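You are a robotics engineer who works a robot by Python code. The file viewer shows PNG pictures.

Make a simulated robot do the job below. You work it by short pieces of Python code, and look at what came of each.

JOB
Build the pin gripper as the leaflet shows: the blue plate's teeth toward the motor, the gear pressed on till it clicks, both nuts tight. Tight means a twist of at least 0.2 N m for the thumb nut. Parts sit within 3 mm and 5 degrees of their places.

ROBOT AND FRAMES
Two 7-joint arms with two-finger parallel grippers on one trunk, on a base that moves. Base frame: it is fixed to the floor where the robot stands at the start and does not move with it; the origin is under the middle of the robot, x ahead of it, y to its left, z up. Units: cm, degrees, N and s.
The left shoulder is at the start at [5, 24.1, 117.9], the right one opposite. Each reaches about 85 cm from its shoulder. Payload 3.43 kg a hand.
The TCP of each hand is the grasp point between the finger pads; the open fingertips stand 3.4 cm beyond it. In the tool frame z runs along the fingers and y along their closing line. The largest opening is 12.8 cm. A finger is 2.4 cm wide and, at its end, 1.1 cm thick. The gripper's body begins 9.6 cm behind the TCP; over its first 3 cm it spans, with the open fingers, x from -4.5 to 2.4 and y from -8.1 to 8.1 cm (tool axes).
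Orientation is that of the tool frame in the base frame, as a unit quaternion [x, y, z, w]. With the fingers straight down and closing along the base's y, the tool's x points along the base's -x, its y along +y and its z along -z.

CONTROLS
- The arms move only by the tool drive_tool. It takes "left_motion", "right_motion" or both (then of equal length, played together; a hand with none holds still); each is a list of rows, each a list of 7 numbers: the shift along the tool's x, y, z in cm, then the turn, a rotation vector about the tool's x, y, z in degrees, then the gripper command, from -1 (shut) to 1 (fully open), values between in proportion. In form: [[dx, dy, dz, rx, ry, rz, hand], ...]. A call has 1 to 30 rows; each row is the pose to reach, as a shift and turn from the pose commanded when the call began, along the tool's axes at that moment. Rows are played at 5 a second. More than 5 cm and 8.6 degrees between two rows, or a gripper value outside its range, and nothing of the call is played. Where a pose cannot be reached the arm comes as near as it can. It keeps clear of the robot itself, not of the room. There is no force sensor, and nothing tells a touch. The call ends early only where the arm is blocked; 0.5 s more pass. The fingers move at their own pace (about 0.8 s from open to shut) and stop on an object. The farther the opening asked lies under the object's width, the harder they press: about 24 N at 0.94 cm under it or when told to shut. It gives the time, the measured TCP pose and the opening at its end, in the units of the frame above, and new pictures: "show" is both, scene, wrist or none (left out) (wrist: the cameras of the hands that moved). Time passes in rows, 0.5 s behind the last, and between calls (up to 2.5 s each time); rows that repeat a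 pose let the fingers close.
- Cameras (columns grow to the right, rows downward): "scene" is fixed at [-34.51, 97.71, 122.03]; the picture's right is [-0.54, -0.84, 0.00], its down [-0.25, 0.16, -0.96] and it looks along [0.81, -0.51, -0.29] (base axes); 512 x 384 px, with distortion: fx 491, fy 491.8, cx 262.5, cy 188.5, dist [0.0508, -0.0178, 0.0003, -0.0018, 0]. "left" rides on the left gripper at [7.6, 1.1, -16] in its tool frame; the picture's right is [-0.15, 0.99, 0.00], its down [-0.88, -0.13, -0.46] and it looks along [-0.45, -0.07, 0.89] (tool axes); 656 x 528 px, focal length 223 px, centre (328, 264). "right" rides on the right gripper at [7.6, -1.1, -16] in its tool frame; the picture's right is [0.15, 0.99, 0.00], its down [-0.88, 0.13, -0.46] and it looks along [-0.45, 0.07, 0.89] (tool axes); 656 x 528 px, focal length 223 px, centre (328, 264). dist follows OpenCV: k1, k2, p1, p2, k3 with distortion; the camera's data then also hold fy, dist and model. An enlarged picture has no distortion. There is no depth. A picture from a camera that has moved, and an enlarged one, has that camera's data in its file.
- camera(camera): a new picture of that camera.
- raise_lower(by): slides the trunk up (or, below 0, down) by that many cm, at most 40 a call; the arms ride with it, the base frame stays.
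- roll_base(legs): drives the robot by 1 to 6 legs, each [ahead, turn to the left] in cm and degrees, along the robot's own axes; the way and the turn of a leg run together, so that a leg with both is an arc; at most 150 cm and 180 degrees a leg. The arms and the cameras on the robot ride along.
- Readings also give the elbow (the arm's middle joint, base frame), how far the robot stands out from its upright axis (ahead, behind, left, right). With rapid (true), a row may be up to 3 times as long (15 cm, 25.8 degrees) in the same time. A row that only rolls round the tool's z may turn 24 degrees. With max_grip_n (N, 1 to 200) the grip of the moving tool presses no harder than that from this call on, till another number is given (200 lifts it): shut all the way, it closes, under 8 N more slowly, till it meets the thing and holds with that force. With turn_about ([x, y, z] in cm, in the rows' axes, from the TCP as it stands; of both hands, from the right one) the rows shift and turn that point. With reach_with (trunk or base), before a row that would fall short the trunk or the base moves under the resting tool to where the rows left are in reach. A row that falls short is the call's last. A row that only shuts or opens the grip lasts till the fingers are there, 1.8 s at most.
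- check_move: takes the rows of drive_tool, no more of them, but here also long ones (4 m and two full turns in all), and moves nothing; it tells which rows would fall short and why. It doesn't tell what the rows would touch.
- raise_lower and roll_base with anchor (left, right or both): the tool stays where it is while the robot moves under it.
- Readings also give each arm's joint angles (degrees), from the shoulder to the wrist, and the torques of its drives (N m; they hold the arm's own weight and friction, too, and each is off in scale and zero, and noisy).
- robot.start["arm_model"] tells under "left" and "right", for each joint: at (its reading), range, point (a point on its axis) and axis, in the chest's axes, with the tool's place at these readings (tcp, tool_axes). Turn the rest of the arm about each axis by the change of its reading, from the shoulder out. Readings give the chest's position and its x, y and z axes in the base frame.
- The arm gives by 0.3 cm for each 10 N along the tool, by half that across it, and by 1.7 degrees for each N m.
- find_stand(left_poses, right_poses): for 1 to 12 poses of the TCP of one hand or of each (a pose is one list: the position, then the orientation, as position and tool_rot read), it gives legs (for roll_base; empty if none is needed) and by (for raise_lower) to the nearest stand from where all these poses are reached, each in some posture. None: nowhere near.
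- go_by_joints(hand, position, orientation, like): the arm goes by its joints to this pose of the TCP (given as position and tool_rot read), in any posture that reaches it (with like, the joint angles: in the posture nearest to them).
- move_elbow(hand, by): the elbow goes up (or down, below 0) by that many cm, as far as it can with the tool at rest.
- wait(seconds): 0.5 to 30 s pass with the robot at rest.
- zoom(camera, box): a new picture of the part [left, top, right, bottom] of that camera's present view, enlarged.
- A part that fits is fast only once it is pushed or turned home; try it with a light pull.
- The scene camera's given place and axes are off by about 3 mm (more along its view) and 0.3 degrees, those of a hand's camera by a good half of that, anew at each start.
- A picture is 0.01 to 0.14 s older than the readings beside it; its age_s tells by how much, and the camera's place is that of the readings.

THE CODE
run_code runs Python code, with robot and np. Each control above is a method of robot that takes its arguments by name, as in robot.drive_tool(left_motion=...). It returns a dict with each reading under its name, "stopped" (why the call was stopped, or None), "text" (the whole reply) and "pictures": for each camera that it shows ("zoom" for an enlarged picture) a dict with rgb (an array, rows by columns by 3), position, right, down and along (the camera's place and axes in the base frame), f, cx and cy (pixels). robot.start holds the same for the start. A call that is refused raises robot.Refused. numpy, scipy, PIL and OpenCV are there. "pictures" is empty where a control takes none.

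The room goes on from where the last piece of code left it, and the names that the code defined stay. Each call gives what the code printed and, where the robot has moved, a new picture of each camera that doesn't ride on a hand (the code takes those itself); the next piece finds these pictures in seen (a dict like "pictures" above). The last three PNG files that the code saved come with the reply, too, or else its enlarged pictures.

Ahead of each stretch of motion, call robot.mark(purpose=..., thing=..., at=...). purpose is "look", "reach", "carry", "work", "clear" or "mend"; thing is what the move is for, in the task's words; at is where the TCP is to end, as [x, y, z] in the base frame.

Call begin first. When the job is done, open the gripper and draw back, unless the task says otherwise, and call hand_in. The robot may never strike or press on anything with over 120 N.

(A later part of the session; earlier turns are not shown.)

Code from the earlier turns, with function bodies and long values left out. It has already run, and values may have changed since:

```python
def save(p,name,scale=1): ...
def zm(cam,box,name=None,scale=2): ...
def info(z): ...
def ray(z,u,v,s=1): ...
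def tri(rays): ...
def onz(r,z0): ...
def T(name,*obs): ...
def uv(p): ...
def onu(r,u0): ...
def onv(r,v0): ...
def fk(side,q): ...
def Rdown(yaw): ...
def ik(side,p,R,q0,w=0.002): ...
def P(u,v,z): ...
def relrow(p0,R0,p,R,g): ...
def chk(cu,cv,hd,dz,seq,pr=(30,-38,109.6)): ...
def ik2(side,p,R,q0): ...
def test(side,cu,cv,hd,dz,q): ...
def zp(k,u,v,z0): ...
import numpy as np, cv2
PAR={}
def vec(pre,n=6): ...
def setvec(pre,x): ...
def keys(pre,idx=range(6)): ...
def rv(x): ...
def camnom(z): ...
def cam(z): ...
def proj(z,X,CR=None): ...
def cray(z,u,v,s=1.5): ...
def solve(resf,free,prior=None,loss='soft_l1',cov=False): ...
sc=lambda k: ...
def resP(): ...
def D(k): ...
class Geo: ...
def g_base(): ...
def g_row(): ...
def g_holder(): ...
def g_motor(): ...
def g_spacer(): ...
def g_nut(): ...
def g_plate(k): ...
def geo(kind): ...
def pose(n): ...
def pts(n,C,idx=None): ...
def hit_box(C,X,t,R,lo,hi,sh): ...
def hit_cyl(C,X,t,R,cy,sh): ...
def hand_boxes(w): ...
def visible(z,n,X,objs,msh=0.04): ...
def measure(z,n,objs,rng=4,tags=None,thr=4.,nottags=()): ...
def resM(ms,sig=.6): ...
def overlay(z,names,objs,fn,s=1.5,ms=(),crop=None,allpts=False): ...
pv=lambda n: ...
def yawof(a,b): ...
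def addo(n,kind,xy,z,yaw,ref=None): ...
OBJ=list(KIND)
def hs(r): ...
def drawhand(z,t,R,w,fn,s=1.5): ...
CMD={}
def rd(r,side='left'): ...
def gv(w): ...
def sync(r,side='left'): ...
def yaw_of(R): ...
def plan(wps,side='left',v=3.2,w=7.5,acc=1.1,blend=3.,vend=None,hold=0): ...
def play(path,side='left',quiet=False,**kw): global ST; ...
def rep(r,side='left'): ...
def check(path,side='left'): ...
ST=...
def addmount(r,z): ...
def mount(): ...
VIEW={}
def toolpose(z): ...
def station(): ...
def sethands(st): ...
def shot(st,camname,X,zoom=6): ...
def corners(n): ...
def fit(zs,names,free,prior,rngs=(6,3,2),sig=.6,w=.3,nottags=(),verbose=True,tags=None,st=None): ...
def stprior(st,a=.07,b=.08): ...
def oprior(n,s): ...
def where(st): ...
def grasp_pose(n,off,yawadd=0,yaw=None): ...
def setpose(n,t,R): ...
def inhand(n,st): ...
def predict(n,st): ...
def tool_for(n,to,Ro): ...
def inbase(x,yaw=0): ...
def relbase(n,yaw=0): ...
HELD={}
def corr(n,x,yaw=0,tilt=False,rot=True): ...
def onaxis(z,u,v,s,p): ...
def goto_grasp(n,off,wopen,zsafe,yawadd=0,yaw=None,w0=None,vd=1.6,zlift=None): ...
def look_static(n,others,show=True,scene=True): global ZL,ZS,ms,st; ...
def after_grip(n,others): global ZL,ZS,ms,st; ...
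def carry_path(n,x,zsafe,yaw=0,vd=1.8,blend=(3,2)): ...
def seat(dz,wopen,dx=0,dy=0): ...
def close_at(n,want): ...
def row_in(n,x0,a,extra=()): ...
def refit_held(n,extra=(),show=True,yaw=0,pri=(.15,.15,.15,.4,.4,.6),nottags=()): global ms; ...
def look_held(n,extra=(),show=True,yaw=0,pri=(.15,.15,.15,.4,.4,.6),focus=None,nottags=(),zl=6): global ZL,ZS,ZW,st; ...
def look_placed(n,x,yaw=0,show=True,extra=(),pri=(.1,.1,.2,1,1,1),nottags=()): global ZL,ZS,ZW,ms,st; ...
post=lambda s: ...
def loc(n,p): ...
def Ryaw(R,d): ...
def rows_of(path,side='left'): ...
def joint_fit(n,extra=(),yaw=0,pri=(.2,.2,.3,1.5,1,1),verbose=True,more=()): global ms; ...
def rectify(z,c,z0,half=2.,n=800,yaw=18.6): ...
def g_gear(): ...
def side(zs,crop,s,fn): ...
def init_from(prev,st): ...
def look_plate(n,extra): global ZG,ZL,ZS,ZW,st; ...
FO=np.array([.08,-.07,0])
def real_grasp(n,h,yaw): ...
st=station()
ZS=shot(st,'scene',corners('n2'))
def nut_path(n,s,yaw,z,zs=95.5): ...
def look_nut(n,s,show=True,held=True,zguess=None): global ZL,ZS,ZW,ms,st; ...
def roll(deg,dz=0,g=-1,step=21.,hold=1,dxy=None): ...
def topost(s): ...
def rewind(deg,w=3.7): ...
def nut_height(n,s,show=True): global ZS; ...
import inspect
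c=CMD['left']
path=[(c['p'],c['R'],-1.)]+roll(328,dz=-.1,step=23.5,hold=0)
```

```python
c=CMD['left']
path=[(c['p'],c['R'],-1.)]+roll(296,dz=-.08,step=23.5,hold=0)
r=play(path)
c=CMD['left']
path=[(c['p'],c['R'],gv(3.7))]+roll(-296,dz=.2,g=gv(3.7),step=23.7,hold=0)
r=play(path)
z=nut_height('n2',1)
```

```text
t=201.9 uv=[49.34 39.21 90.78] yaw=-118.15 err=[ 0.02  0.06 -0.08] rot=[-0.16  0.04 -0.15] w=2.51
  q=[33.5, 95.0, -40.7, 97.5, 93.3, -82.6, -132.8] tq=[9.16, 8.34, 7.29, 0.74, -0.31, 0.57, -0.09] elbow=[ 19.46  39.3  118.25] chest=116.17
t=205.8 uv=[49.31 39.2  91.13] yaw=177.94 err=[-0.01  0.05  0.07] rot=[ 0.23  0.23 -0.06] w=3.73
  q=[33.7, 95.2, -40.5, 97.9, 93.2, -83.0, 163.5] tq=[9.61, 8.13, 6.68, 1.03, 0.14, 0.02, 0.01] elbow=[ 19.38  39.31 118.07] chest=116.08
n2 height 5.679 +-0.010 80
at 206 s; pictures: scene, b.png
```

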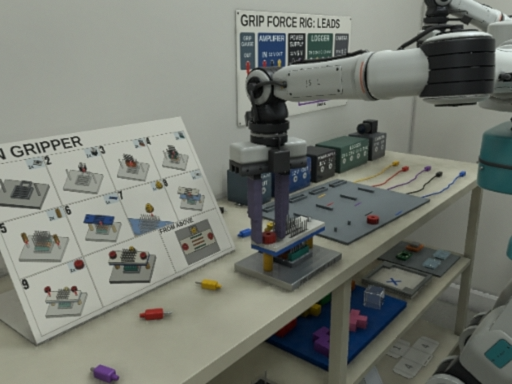

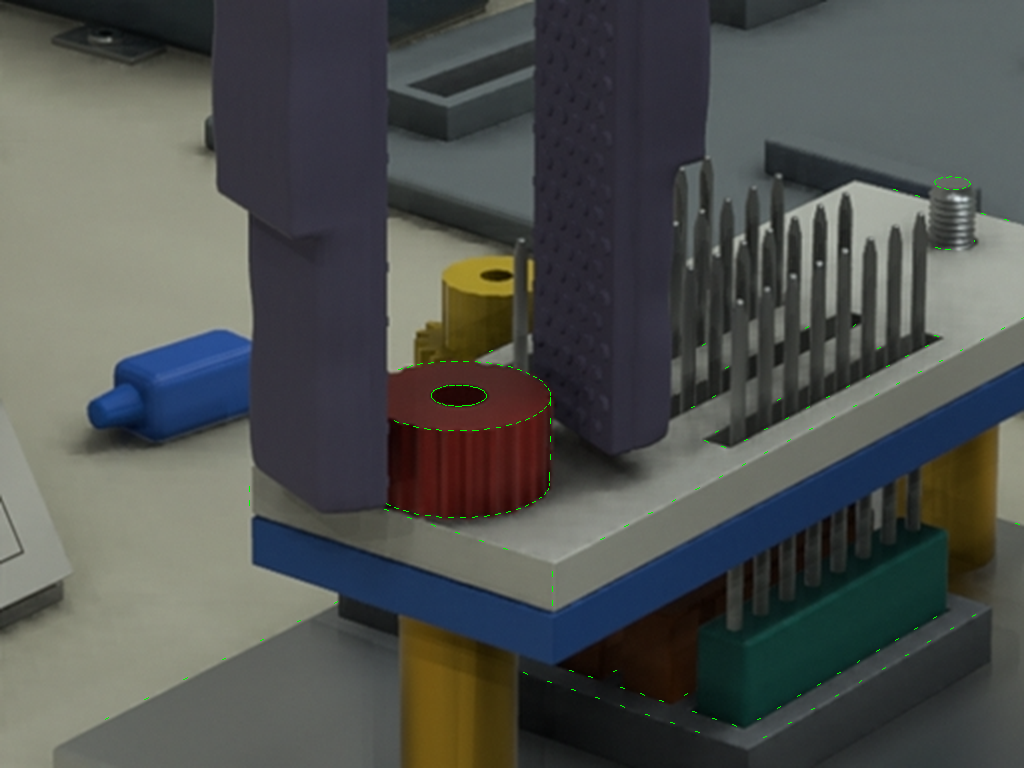

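```python
import cv2
BOXB=[270,240,360,305]
def bimg(): return robot.zoom(camera='scene',box=BOXB)['pictures']['zoom']['rgb'].astype(np.float32).mean(2)
REF=bimg()
def bshift():
    a=bimg(); h,w=a.shape; out=[]
    for sl in [(slice(int(h*.45),h),slice(0,int(w*.5))),(slice(int(h*.15),int(h*.6)),slice(int(w*.5),w))]:
        A=cv2.GaussianBlur(REF[sl],(0,0),1.5); B=cv2.GaussianBlur(a[sl],(0,0),1.5)
        M=np.eye(2,3,dtype=np.float32)
        try:
            cc,M=cv2.findTransformECC(A,B,M,cv2.MOTION_TRANSLATION,(3,50,1e-5)); out.append(M[:,2]*90/w)
        except Exception as e: out.append(np.array([9,9.]))
    return np.round(np.array(out),2)
print(REF.shape,bshift())
c=CMD['left']
path=[(c['p'],c['R'],-1.)]+roll(120,dz=-.12,step=23.5,hold=0)
r=play(path)
print(bshift())
tot=120
for i in range(8):
    if ST['left_joint torques'][6]<-.19 or abs(bshift()).max()>.5: break
    r=play(roll(20,hold=0)); tot+=20; print(tot,bshift().ravel())
z=nut_height('n2',1)
```

```text
(384, 512) [[ 0. -0.]
 [-0.  0.]]
t=208.4 uv=[49.31 39.21 91.14] yaw=57.90 err=[-0.01  0.06  0.2 ] rot=[ 0.11 -0.2  -0.1 ] w=2.62
  q=[32.9, 95.6, -40.0, 98.0, 93.7, -82.4, 43.4] tq=[7.17, 8.05, 5.81, 0.95, 0.1, 0.1, -0.07] elbow=[ 19.47  39.41 118.19] chest=116.08
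[[ 0.   -0.  ]
 [ 0.01 -0.01]]
t=209.4 uv=[49.32 39.22 91.14] yaw=37.81 err=[-0.01  0.07  0.2 ] rot=[ 0.04 -0.11 -0.19] w=2.62
  q=[32.8, 95.6, -39.9, 98.0, 93.8, -82.3, 23.2] tq=[7.01, 7.55, 5.82, 1.22, -0.03, -0.22, -0.11] elbow=[ 19.23  39.2  118.5 ] chest=116.08
140 [ 0. -0.  0. -0.]
t=210.2 uv=[49.31 39.23 91.13] yaw=18.42 err=[-0.01  0.08  0.19] rot=[-0.1  -0.13  0.42] w=2.62
  q=[32.7, 95.7, -39.9, 97.9, 93.9, -82.2, 3.6] tq=[7.0, 7.7, 5.66, 1.39, 0.1, -0.05, -0.25] elbow=[ 19.18  39.37 118.66] chest=116.08
160 [ 0. -0.  0. -0.]
n2 height 5.629 +-0.021 22
at 210 s; pictures: scene, b.png
```

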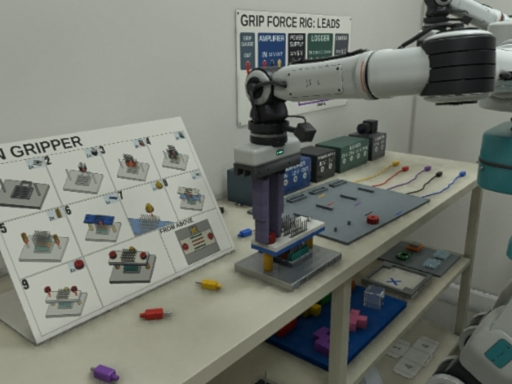

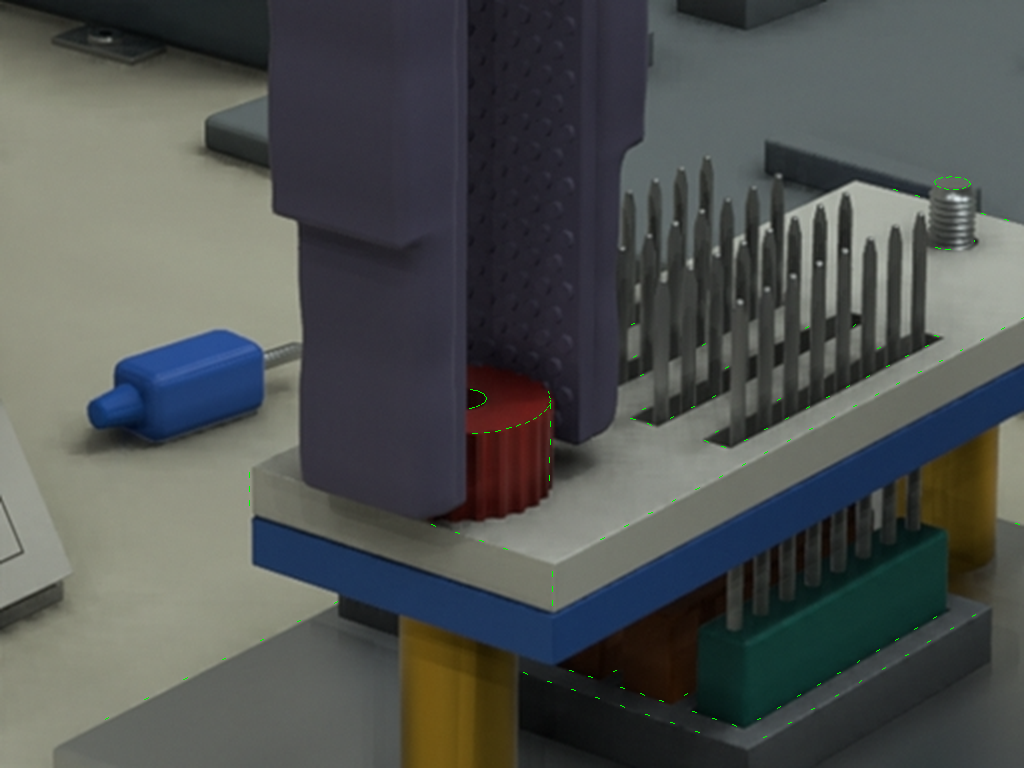

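```python
r=play(roll(10,hold=0)); tot+=10; print(tot,bshift().ravel())
```

```text
t=211.0 uv=[49.29 39.24 91.11] yaw=8.15 err=[-0.03  0.09  0.17] rot=[-0.11 -0.12  0.15] w=2.6
  q=[32.7, 95.7, -39.9, 97.9, 93.9, -82.1, -6.7] tq=[6.99, 8.22, 5.73, 1.51, 0.13, 0.15, -0.23] elbow=[ 19.18  39.37 118.66] chest=116.08
170 [ 0.   -0.    0.01 -0.01]
at 211 s; pictures: scene, 577_zoom.png
```

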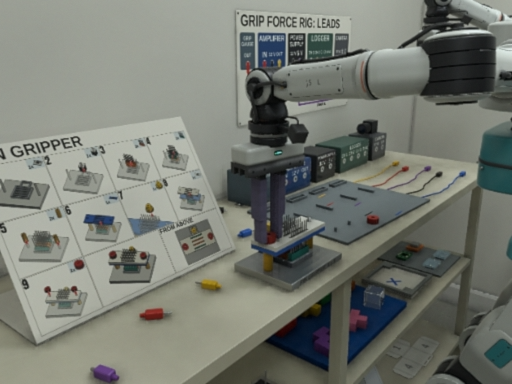

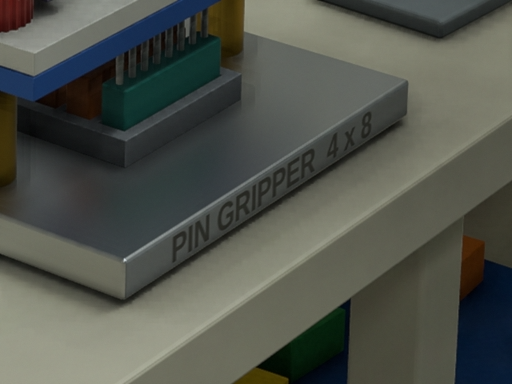

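```python
from PIL import Image
def nutpics():
    a=robot.zoom(camera='scene',box=[254,222,286,246])['pictures']['zoom']['rgb']
    b=robot.zoom(camera='left',box=[288,248,368,312])['pictures']['zoom']['rgb']
    return a,b
A0=nutpics()
r=play(roll(20,hold=0)); tot+=20; print(tot,bshift().ravel())
A1=nutpics()
def tile(rows,name):
    H=max(im.shape[0] for r in rows for im in r); W=max(im.shape[1] for r in rows for im in r)
    out=np.zeros((H*len(rows),W*len(rows[0]),3),np.uint8)
    for i,r in enumerate(rows):
        for j,im in enumerate(r): out[i*H:i*H+im.shape[0],j*W:j*W+im.shape[1]]=np.clip(im*1.6,0,255)
    Image.fromarray(out).save(name)
tile([A0,A1],'a.png')
```

```text
t=211.8 uv=[49.27 39.25 91.08] yaw=-11.48 err=[-0.05  0.1   0.14] rot=[-0.01 -0.11  0.52] w=2.43
  q=[32.6, 95.8, -39.9, 97.9, 94.0, -82.0, -26.3] tq=[6.75, 8.02, 5.59, 1.4, 0.07, -0.02, -0.46] elbow=[ 19.18  39.37 118.66] chest=116.08
190 [ 0.   -0.    0.01 -0.  ]
at 212 s; pictures: scene, a.png
```

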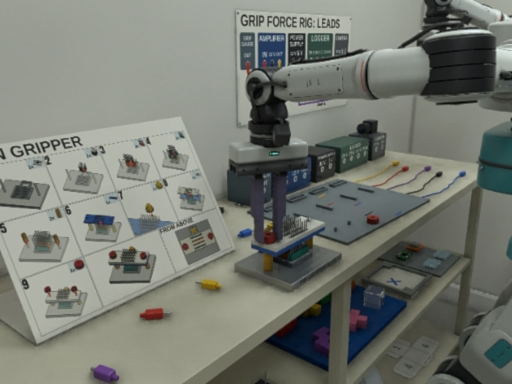

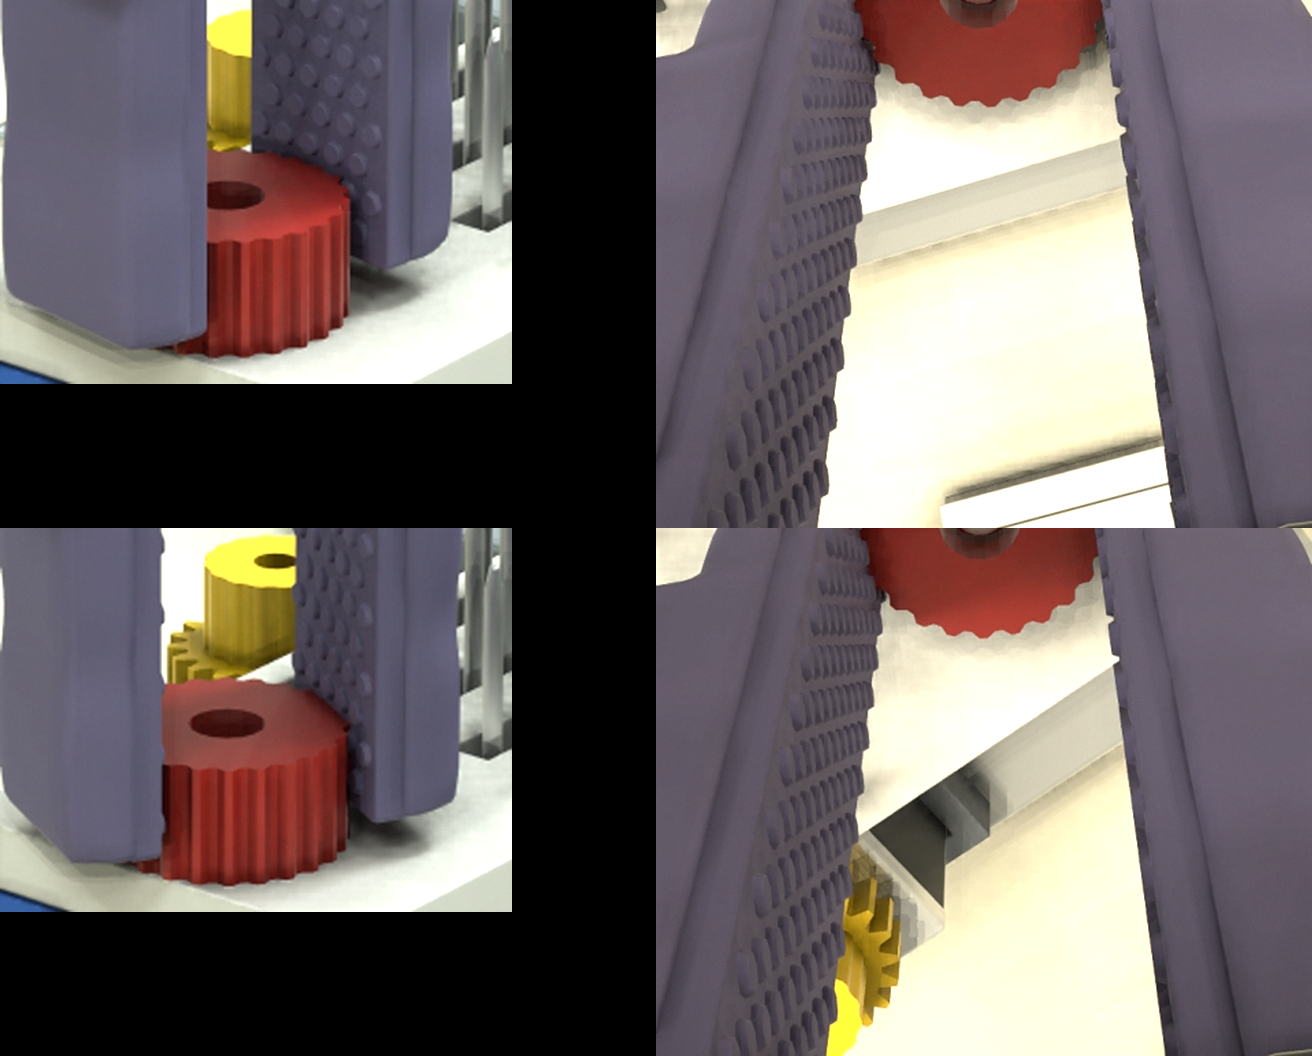

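```python
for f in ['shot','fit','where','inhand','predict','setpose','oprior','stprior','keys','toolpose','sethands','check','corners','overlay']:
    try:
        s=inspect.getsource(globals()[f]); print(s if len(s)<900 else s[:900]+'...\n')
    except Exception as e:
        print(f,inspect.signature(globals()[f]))
print(pose('n1'),uv(pose('n1')[0]))
print({k:v for k,v in PAR.items() if k.startswith('o_n')})
print(HELD.keys())
yaw1=60.
pg,Rg=real_grasp('n1',.3,yaw1); c=CMD['left']; y0=yaw_of(c['R']); print(y0,uv(pg))
g=gv(4.3)
wps=[(c['p']+[0,0,2.2],c['R'],gv(3.8)),(np.r_[c['p'][:2]+.06*(pg-c['p'])[:2],95.3],Rdown(y0+.06*(yaw1-y0)),g),(np.r_[c['p'][:2]+.55*(pg-c['p'])[:2],95.3],Rdown(y0+.6*(yaw1-y0)),g),(pg+[0,0,4.5],Rg,g),(pg,Rg,g)]
path=[(c['p'],c['R'],gv(3.8))]+plan(wps,v=[2.6,3.2,4,4,1.6],w=8.4,acc=.9,blend=[1,3,5,2.],hold=1)
print(len(path))
for p,R,gg in path: print(uv(p).round(2),round(yaw_of(R),1),round(gg,2))
print(check(path))
```

```text
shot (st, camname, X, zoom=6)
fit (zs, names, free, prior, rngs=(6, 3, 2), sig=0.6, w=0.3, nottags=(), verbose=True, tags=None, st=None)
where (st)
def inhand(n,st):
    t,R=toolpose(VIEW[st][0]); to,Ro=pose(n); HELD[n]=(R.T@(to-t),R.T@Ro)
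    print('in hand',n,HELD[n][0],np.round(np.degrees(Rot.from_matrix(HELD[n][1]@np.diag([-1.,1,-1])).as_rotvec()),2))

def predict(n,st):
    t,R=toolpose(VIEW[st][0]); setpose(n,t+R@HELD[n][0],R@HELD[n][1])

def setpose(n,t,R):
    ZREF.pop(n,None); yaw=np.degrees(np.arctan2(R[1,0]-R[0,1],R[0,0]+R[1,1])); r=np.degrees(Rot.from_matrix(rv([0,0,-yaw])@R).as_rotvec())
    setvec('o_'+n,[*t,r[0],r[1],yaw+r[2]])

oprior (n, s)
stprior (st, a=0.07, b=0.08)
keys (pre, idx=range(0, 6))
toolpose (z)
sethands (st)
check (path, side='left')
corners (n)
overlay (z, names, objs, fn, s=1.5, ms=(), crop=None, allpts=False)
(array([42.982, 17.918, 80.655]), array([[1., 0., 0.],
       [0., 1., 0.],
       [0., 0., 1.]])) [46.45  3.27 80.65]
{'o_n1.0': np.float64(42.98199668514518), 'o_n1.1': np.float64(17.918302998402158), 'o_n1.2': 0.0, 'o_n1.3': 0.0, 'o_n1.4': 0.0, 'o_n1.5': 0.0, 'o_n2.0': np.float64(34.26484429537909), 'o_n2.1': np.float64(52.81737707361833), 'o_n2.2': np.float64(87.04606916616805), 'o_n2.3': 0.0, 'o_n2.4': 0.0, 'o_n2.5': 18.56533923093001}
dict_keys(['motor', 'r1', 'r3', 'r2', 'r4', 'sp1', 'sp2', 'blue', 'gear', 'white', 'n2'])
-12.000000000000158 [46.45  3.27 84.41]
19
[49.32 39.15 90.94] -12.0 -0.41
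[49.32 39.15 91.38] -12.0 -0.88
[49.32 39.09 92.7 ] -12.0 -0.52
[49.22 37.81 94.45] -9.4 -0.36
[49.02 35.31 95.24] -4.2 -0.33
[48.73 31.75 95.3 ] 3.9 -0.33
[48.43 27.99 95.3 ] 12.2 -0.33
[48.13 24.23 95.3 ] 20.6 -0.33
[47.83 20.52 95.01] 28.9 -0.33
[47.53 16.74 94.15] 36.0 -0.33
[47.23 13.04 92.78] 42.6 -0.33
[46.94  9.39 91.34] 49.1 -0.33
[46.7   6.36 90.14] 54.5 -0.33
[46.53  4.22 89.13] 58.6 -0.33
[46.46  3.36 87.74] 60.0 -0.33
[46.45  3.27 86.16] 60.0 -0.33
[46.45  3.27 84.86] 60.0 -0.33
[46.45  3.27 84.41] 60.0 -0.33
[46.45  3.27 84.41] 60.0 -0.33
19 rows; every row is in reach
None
at 212 s; pictures: scene
```

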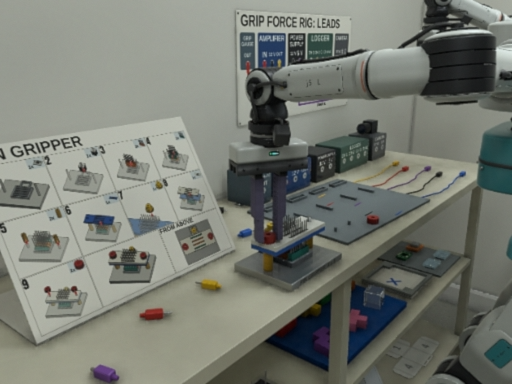

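```python
PAR['o_n1.5']=yaw1
setpose('n2',*inbase([0,6.6,5.615]))
wps=[(c['p']+[0,0,2.8],c['R'],gv(3.8)),(np.r_[c['p'][:2]+.06*(pg-c['p'])[:2],95.3],Rdown(y0+.06*(yaw1-y0)),g),(np.r_[c['p'][:2]+.55*(pg-c['p'])[:2],95.3],Rdown(y0+.6*(yaw1-y0)),g),(pg+[0,0,4.5],Rg,g),(pg,Rg,g)]
path=[(c['p'],c['R'],gv(3.8))]+[(p,R,max(gg,gv(3.8))) for p,R,gg in plan(wps,v=[2.6,3.2,4,4,1.6],w=8.4,acc=.9,blend=[1,3,5,2.],hold=1)]
print([ (uv(p).round(1)[1:].tolist()) for p,R,gg in path[:6]])
robot.mark(purpose='reach',thing='second thumb nut',at=[float(x) for x in pg])
r=play(path)
st=station()
ZL=shot(st,'left',corners('n1')); ZS=shot(st,'scene',corners('n1')); ZW=shot(st,'left',corners('white'))
overlay(ZL,['n1'],OBJ,'a.png'); overlay(ZS,['n1'],OBJ,'b.png',2); overlay(ZW,['base','white','n2'],OBJ,'c.png')
```

```text
[[39.2, 90.9], [39.2, 91.4], [39.2, 92.7], [38.1, 94.5], [35.5, 95.2], [31.9, 95.3]]
t=216.4 uv=[46.47  3.31 84.4 ] yaw=59.90 err=[ 0.02  0.04 -0.01] rot=[ 0.16 -0.04 -0.1 ] w=4.37
  q=[52.6, 50.8, -67.2, 131.2, 67.8, -99.3, 114.8] tq=[12.85, 1.41, 5.05, 2.96, 0.09, 0.15, -0.02] elbow=[ 36.13  30.98 103.94] chest=116.09
at 216 s; pictures: scene, a.png, b.png, c.png
```

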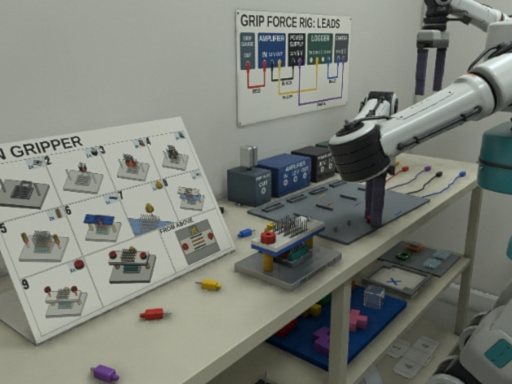

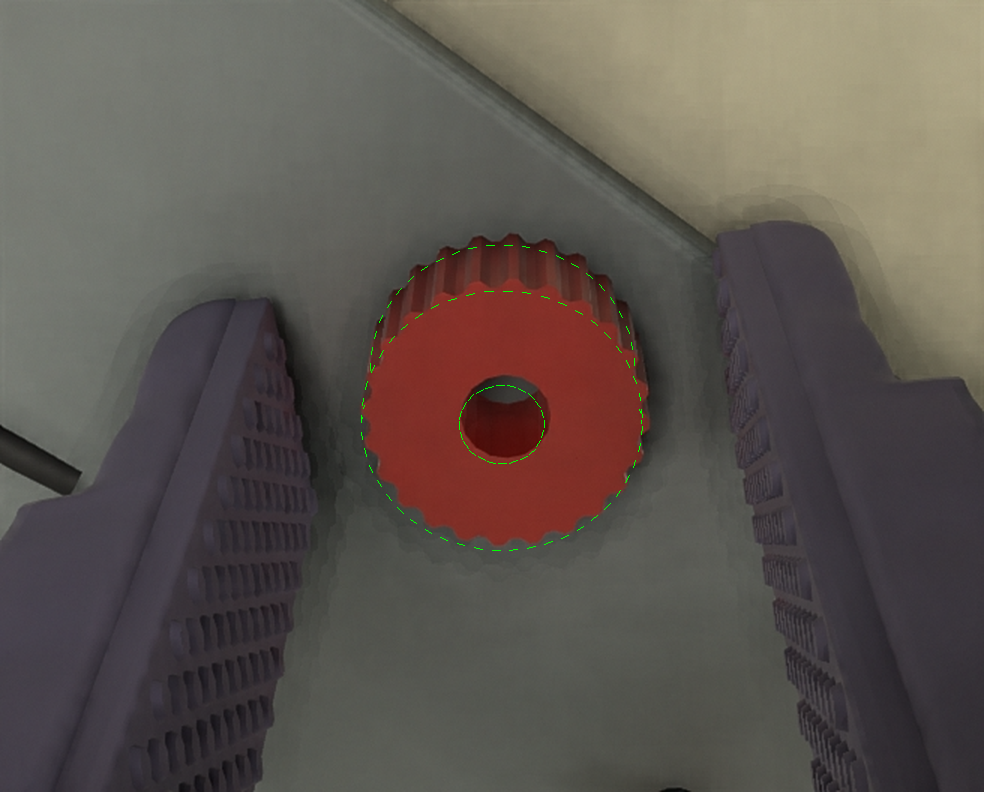

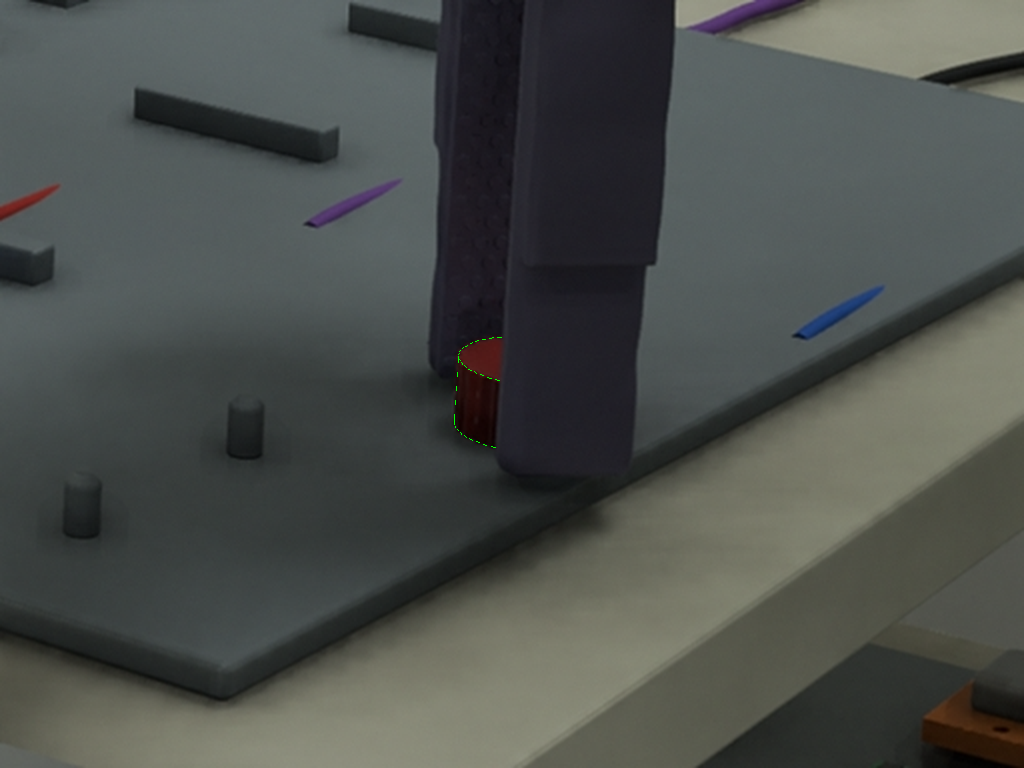

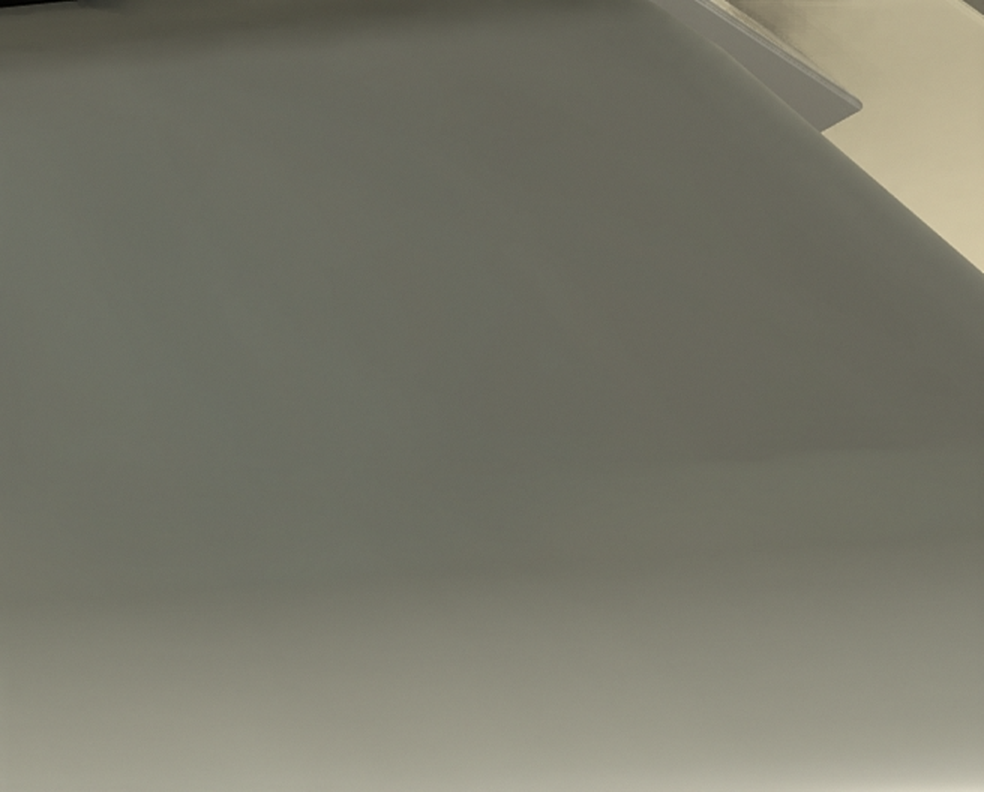

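```python
ms,sd=fit([ZL],['n1'],keys('o_n1',[0,1]),oprior('n1',(.3,.3,.01,.01,.01,.01)),rngs=(9,5,3,2))
inhand('n1',st)
r=close_at('n1',[0,0,3.68])
st=station()
ZL=shot(st,'left',corners('n1'))
ms,sd=fit([ZL],['n1'],keys('o_n1',[0,1]),oprior('n1',(.3,.3,.01,.01,.01,.01)),rngs=(9,5,3,2))
inhand('n1',st); print('n2 was',HELD['n2'][0],'FO',FO)
overlay(ZL,['n1'],OBJ,'a.png')
path,pt=nut_path('n1',-1,150.,7.0,94.8)
for p,R,gg in path: print(uv(p).round(2),round(yaw_of(R),1),round(gg,2))
check(path)
```

```text
left  n1     n= 59 med=0.64 in=0.64
in hand n1 [ 0.117 -0.101  3.693] [ 0.16  0.01 -0.1 ]
shift [-0.01 -0.05 -0.01]
t=217.3 uv=[46.49  3.08 84.35] yaw=59.90 err=[ 0.05 -0.14 -0.05] rot=[ 0.16 -0.04 -0.1 ] w=2.5
  q=[53.1, 50.8, -68.4, 131.2, 67.6, -98.5, 115.2] tq=[13.16, 2.01, 5.39, 3.21, 0.2, 0.02, 0.0] elbow=[ 36.66  31.28 104.26] chest=116.4
   left  n1     n= 39 med=0.52 in=0.69
in hand n1 [-0.092 -0.048  3.722] [ 0.15 -0.   -0.03]
n2 was [ 0.149 -0.047  3.778] FO [ 0.08 -0.07  0.  ]
[46.45  3.22 84.81] 60.0 -1.0
[46.45  3.23 86.03] 60.0 -1.0
[46.48  3.48 87.7 ] 62.5 -1.0
[46.56  4.08 89.62] 68.5 -1.0
[46.67  4.88 92.  ] 76.1 -1.0
[46.86  6.33 93.63] 84.1 -1.0
[47.13  8.38 94.2 ] 92.1 -1.0
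[47.45 10.79 94.28] 100.1 -1.0
[47.77 13.2  94.37] 108.1 -1.0
[48.09 15.61 94.45] 116.1 -1.0
[48.41 18.02 94.53] 124.1 -1.0
[48.73 20.43 94.61] 132.1 -1.0
[49.03 22.65 94.69] 139.5 -1.0
[49.25 24.36 94.75] 145.2 -1.0
[49.39 25.42 94.65] 149.1 -1.0
[49.45 25.82 93.74] 150.0 -1.0
[49.45 25.82 92.61] 150.0 -1.0
[49.45 25.82 92.2 ] 150.0 -1.0
[49.45 25.82 92.2 ] 150.0 -1.0
[49.45 25.82 92.2 ] 150.0 -1.0
20 rows; every row is in reach
at 217 s; pictures: scene, a.png
```

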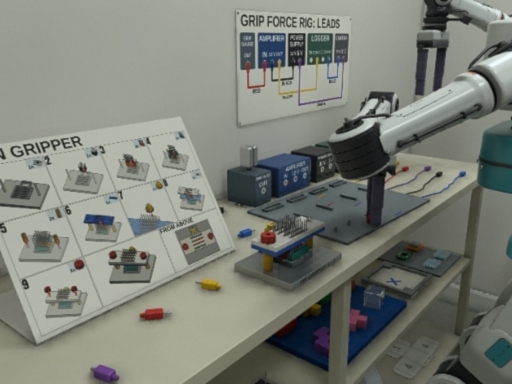

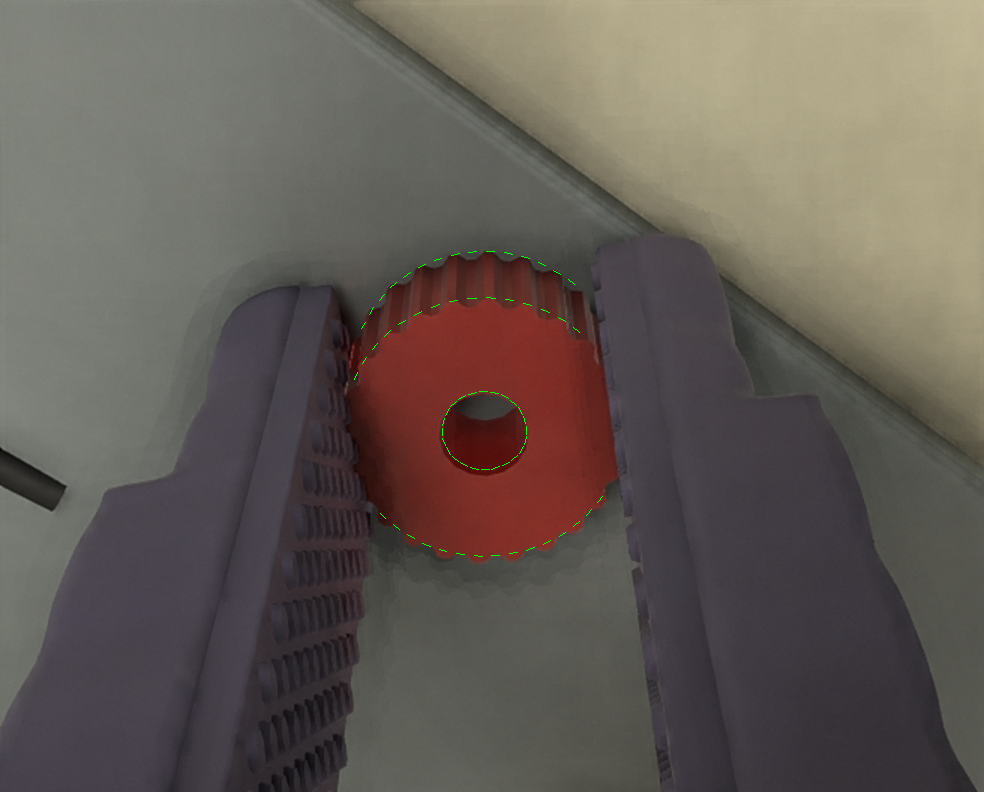

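```python
robot.mark(purpose='carry',thing='second thumb nut',at=[float(x) for x in pt-[0,0,.88]])
r=play(path[:-1])
a=look_nut('n1',-1)
```

```text
t=221.4 uv=[49.31 25.72 92.26] yaw=149.87 err=[-0.14 -0.1   0.06] rot=[ 0.17  0.19 -0.13] w=2.5
  q=[60.4, 86.8, -60.2, 118.2, 88.6, -91.1, 161.8] tq=[9.11, 4.08, 5.78, 1.3, 0.03, 0.2, -0.07] elbow=[ 22.62  39.32 115.4 ] chest=116.14
   left  base   n= 15 med=0.54 in=0.87
   left  white  n= 39 med=0.69 in=0.69
   left  gear   n=  1 med=0.49 in=1.00
   left  base   n= 38 med=0.45 in=0.71
   left  white  n= 61 med=0.43 in=0.82
   left  gear   n=128 med=0.27 in=0.96
A76 st [-0.039  0.013 -0.034  0.002  0.05  -0.022] true tool [49.34 25.69 92.18] yaw 149.87 true-cmd [-0.1  -0.12 -0.02] [ 0.17  0.11 -0.13]
   left  n1     n= 43 med=0.69 in=0.77
   scene n1     n= 68 med=0.22 in=1.00
n1 in base frame [ 0.023 -6.764  7.143] axis [-0.123 -0.163]
in hand n1 [-0.047 -0.039  3.622] [ 0.11  0.14 -0.03]
at 221 s; pictures: scene, a.png, b.png
```

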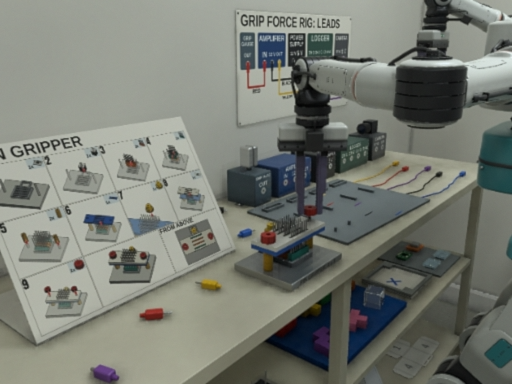

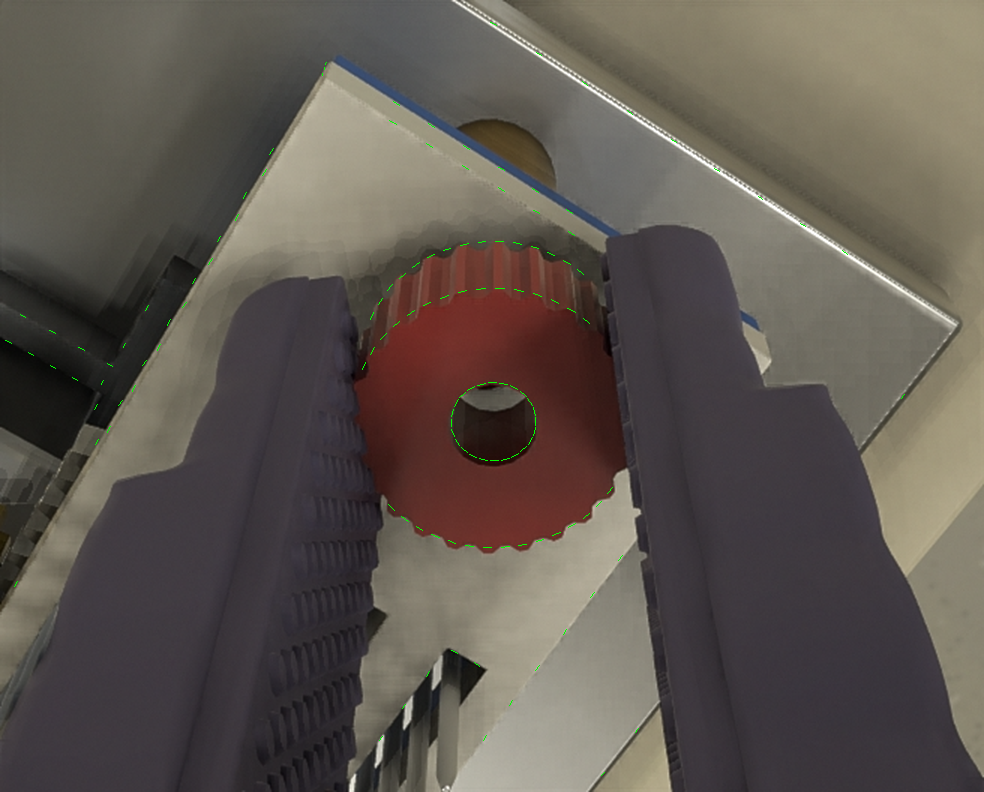

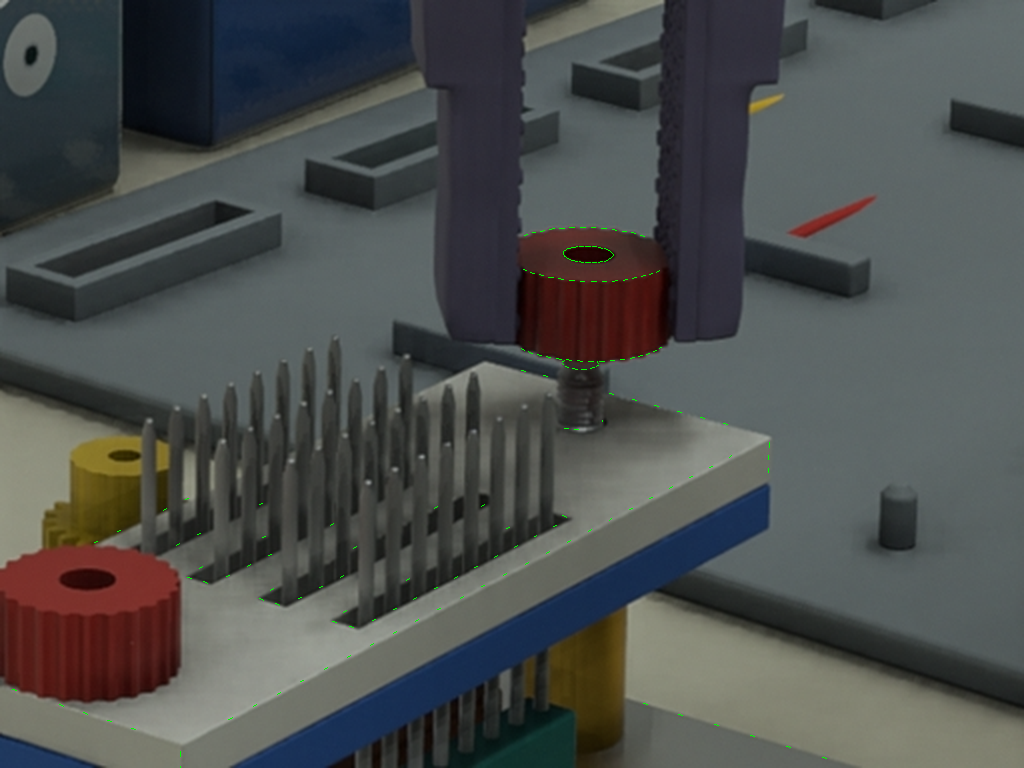

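```python
p,R=corr('n1',[0.01,-6.63,6.8],rot=False); c=CMD['left']; print(uv(p-c['p']))
r=play([(p,R,-1.)])
a=look_nut('n1',-1)
```

```text
[-0.01  0.13 -0.34]
t=221.9 uv=[49.38 26.01 91.88] yaw=149.87 err=[-0.06  0.06  0.02] rot=[ 0.17  0.19 -0.13] w=2.5
  q=[60.0, 87.1, -60.5, 117.9, 88.4, -90.5, 161.4] tq=[9.31, 3.95, 5.94, 1.51, 0.06, 0.2, -0.02] elbow=[ 22.49  39.04 115.36] chest=116.14
   left  base   n= 16 med=0.50 in=0.81
   left  white  n= 44 med=0.66 in=0.77
   left  gear   n=  1 med=0.15 in=1.00
   left  base   n= 41 med=0.60 in=0.85
   left  white  n= 65 med=0.45 in=0.78
   left  gear   n=131 med=0.29 in=0.95
A77 st [ 0.068 -0.004 -0.095 -0.032 -0.007 -0.088] true tool [49.35 25.89 91.88] yaw 149.88 true-cmd [-0.08 -0.06  0.03] [ 0.17  0.16 -0.12]
   left  n1     n= 40 med=0.64 in=0.80
   scene n1     n= 69 med=0.19 in=1.00
n1 in base frame [ 0.028 -6.558  6.814] axis [-0.155 -0.079]
in hand n1 [-0.051 -0.042  3.653] [ 0.1   0.26 -0.03]
at 222 s; pictures: scene, a.png, b.png
```

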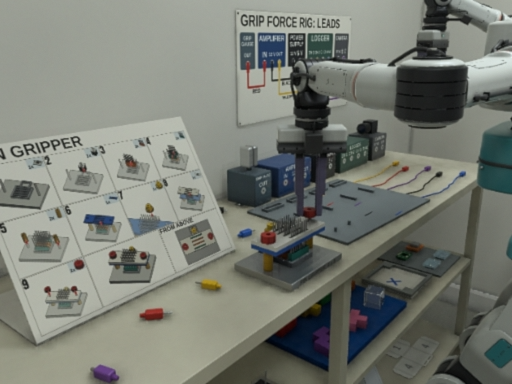

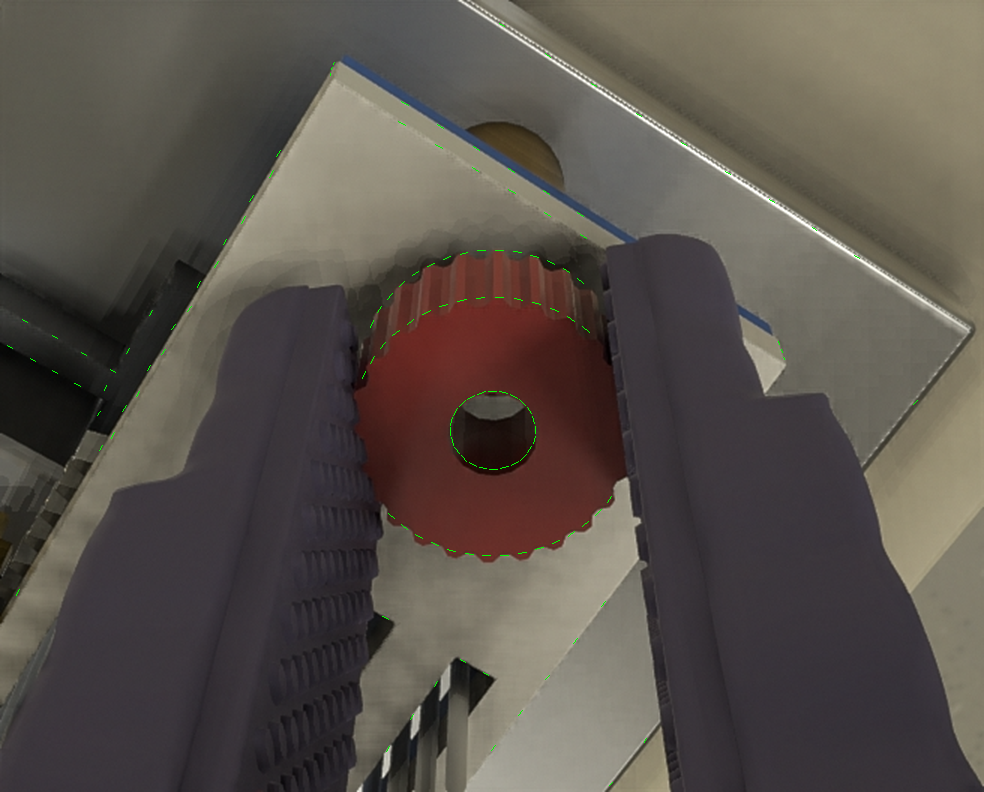

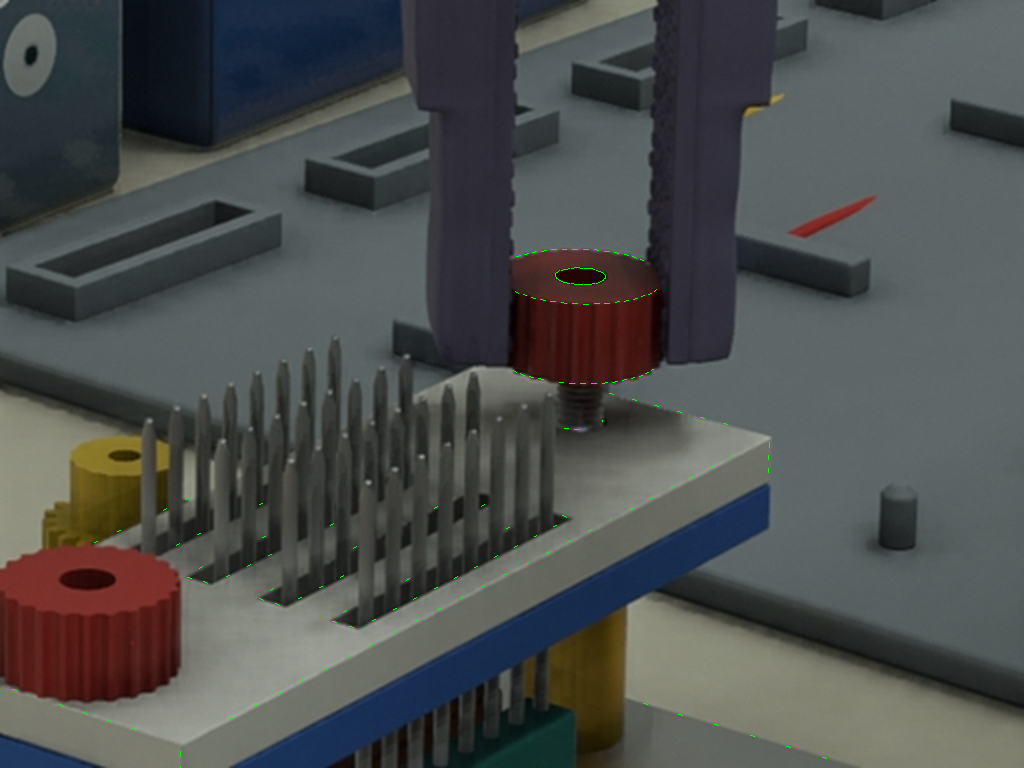

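```python
p,R=corr('n1',[0.0,-6.585,6.02],rot=False); c=CMD['left']; print(uv(p-c['p']))
r=play([(np.r_[p[:2],c['p'][2]-.35],R,-1.),(p,R,-1.)])
a=look_nut('n1',-1)
```

```text
[-0.03 -0.03 -0.79]
t=222.6 uv=[49.41 25.82 91.33] yaw=149.87 err=[ 0.   -0.1   0.27] rot=[ 0.03  0.11 -0.13] w=2.5
  q=[59.2, 86.9, -61.0, 117.9, 87.7, -89.2, 161.5] tq=[6.03, 3.31, 4.26, 1.86, 0.28, 0.26, 0.04] elbow=[ 22.16  39.03 115.23] chest=116.16
   left  base   n= 19 med=0.46 in=0.74
   left  white  n= 38 med=0.59 in=0.68
   left  base   n= 40 med=0.66 in=0.80
   left  white  n= 59 med=0.42 in=0.78
   left  gear   n=134 med=0.32 in=0.93
A78 st [-0.052 -0.023 -0.151 -0.036  0.036 -0.014] true tool [49.35 25.83 91.17] yaw 149.82 true-cmd [-0.06 -0.09  0.11] [ 0.07  0.07 -0.18]
   left  n1     n= 45 med=0.75 in=0.62
   scene n1     n= 64 med=0.20 in=1.00
n1 in base frame [ 0.034 -6.63   6.118] axis [-0.202  0.065]
in hand n1 [-0.046 -0.042  3.636] [ 0.08  0.28 -0.03]
at 223 s; pictures: scene, a.png, b.png
```

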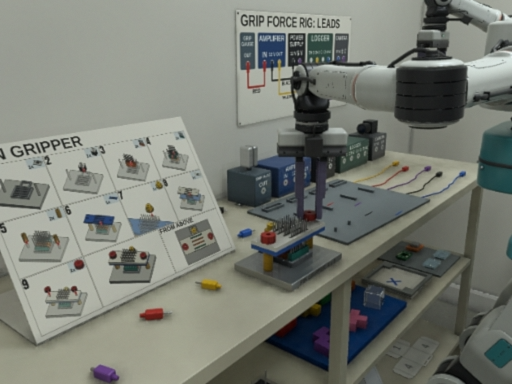

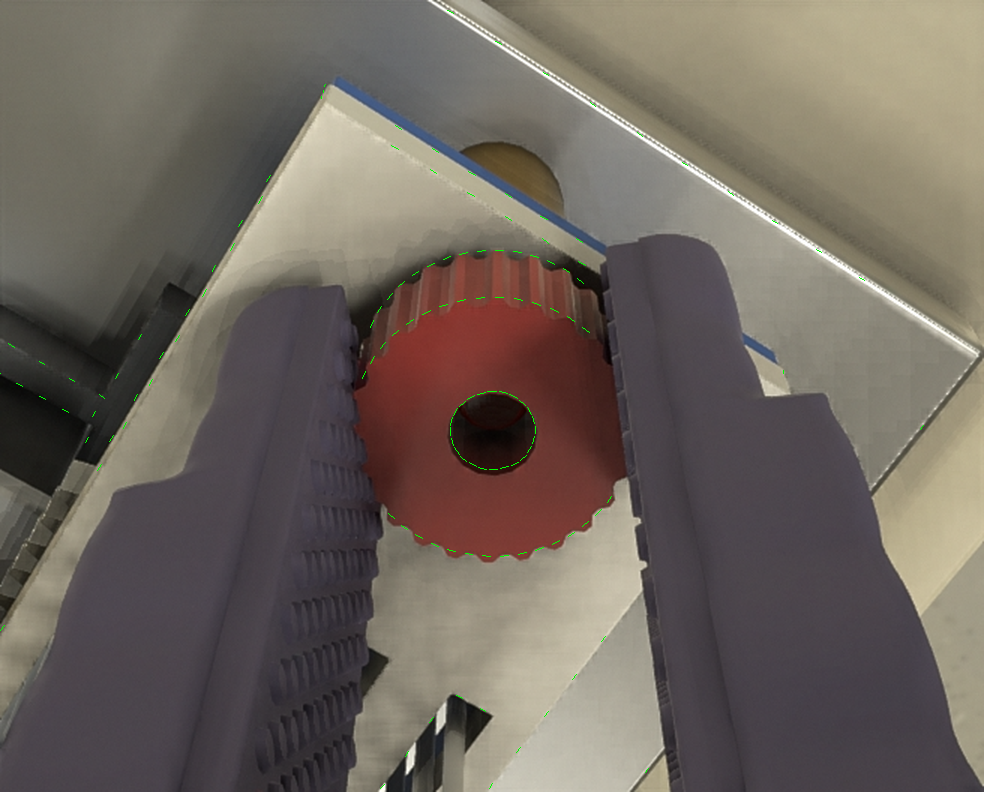

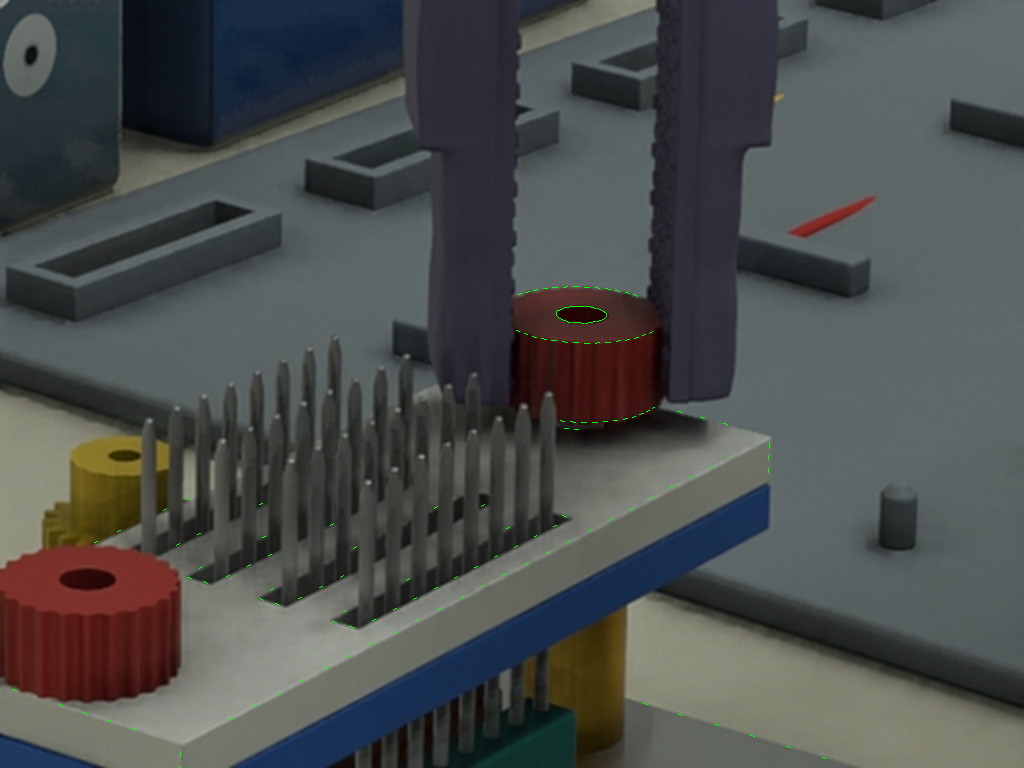

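```python
c=CMD['left']; pc=inbase([0,-6.6,0])[0]; off=c['R'].T@np.r_[(c['p']-pc)[:2],0]; print(off)
robot.mark(purpose='work',thing='second thumb nut',at=[float(pc[0]),float(pc[1]),float(c['p'][2]-.1)])
path=[(np.r_[(pc+R@off)[:2],p[2]],R,g) for p,R,g in roll(328,dz=-.04,step=23.5,hold=0)]
r=play(path)
c=CMD['left']
r=play([(c['p'],c['R'],gv(3.7))]+roll(-328,dz=.08,g=gv(3.7),step=23.7,hold=0,dxy=topost(-1)))
z=nut_height('n1',-1)
```

```text
[ 0.065 -0.063  0.   ]
t=226.4 uv=[49.42 25.92 91.15] yaw=-178.17 err=[ 0.02 -0.05  0.13] rot=[ 0.12 -0.11 -0.17] w=2.44
  q=[50.7, 86.7, -52.4, 117.8, 87.2, -89.4, -166.7] tq=[7.57, 5.47, 5.28, 1.58, -0.21, -0.56, -0.08] elbow=[ 22.55  39.31 115.17] chest=116.14
t=230.8 uv=[49.35 25.93 91.06] yaw=150.20 err=[ 0.03  0.   -0.04] rot=[0.  0.  0.2] w=3.75
  q=[43.2, 86.6, -44.8, 117.8, 87.1, -89.8, 161.4] tq=[9.09, 6.02, 6.07, 1.64, 0.14, 0.18, 0.02] elbow=[ 22.57  39.34 114.8 ] chest=116.14
n1 height 6.020 +-0.010 101
at 231 s; pictures: scene, b.png
```

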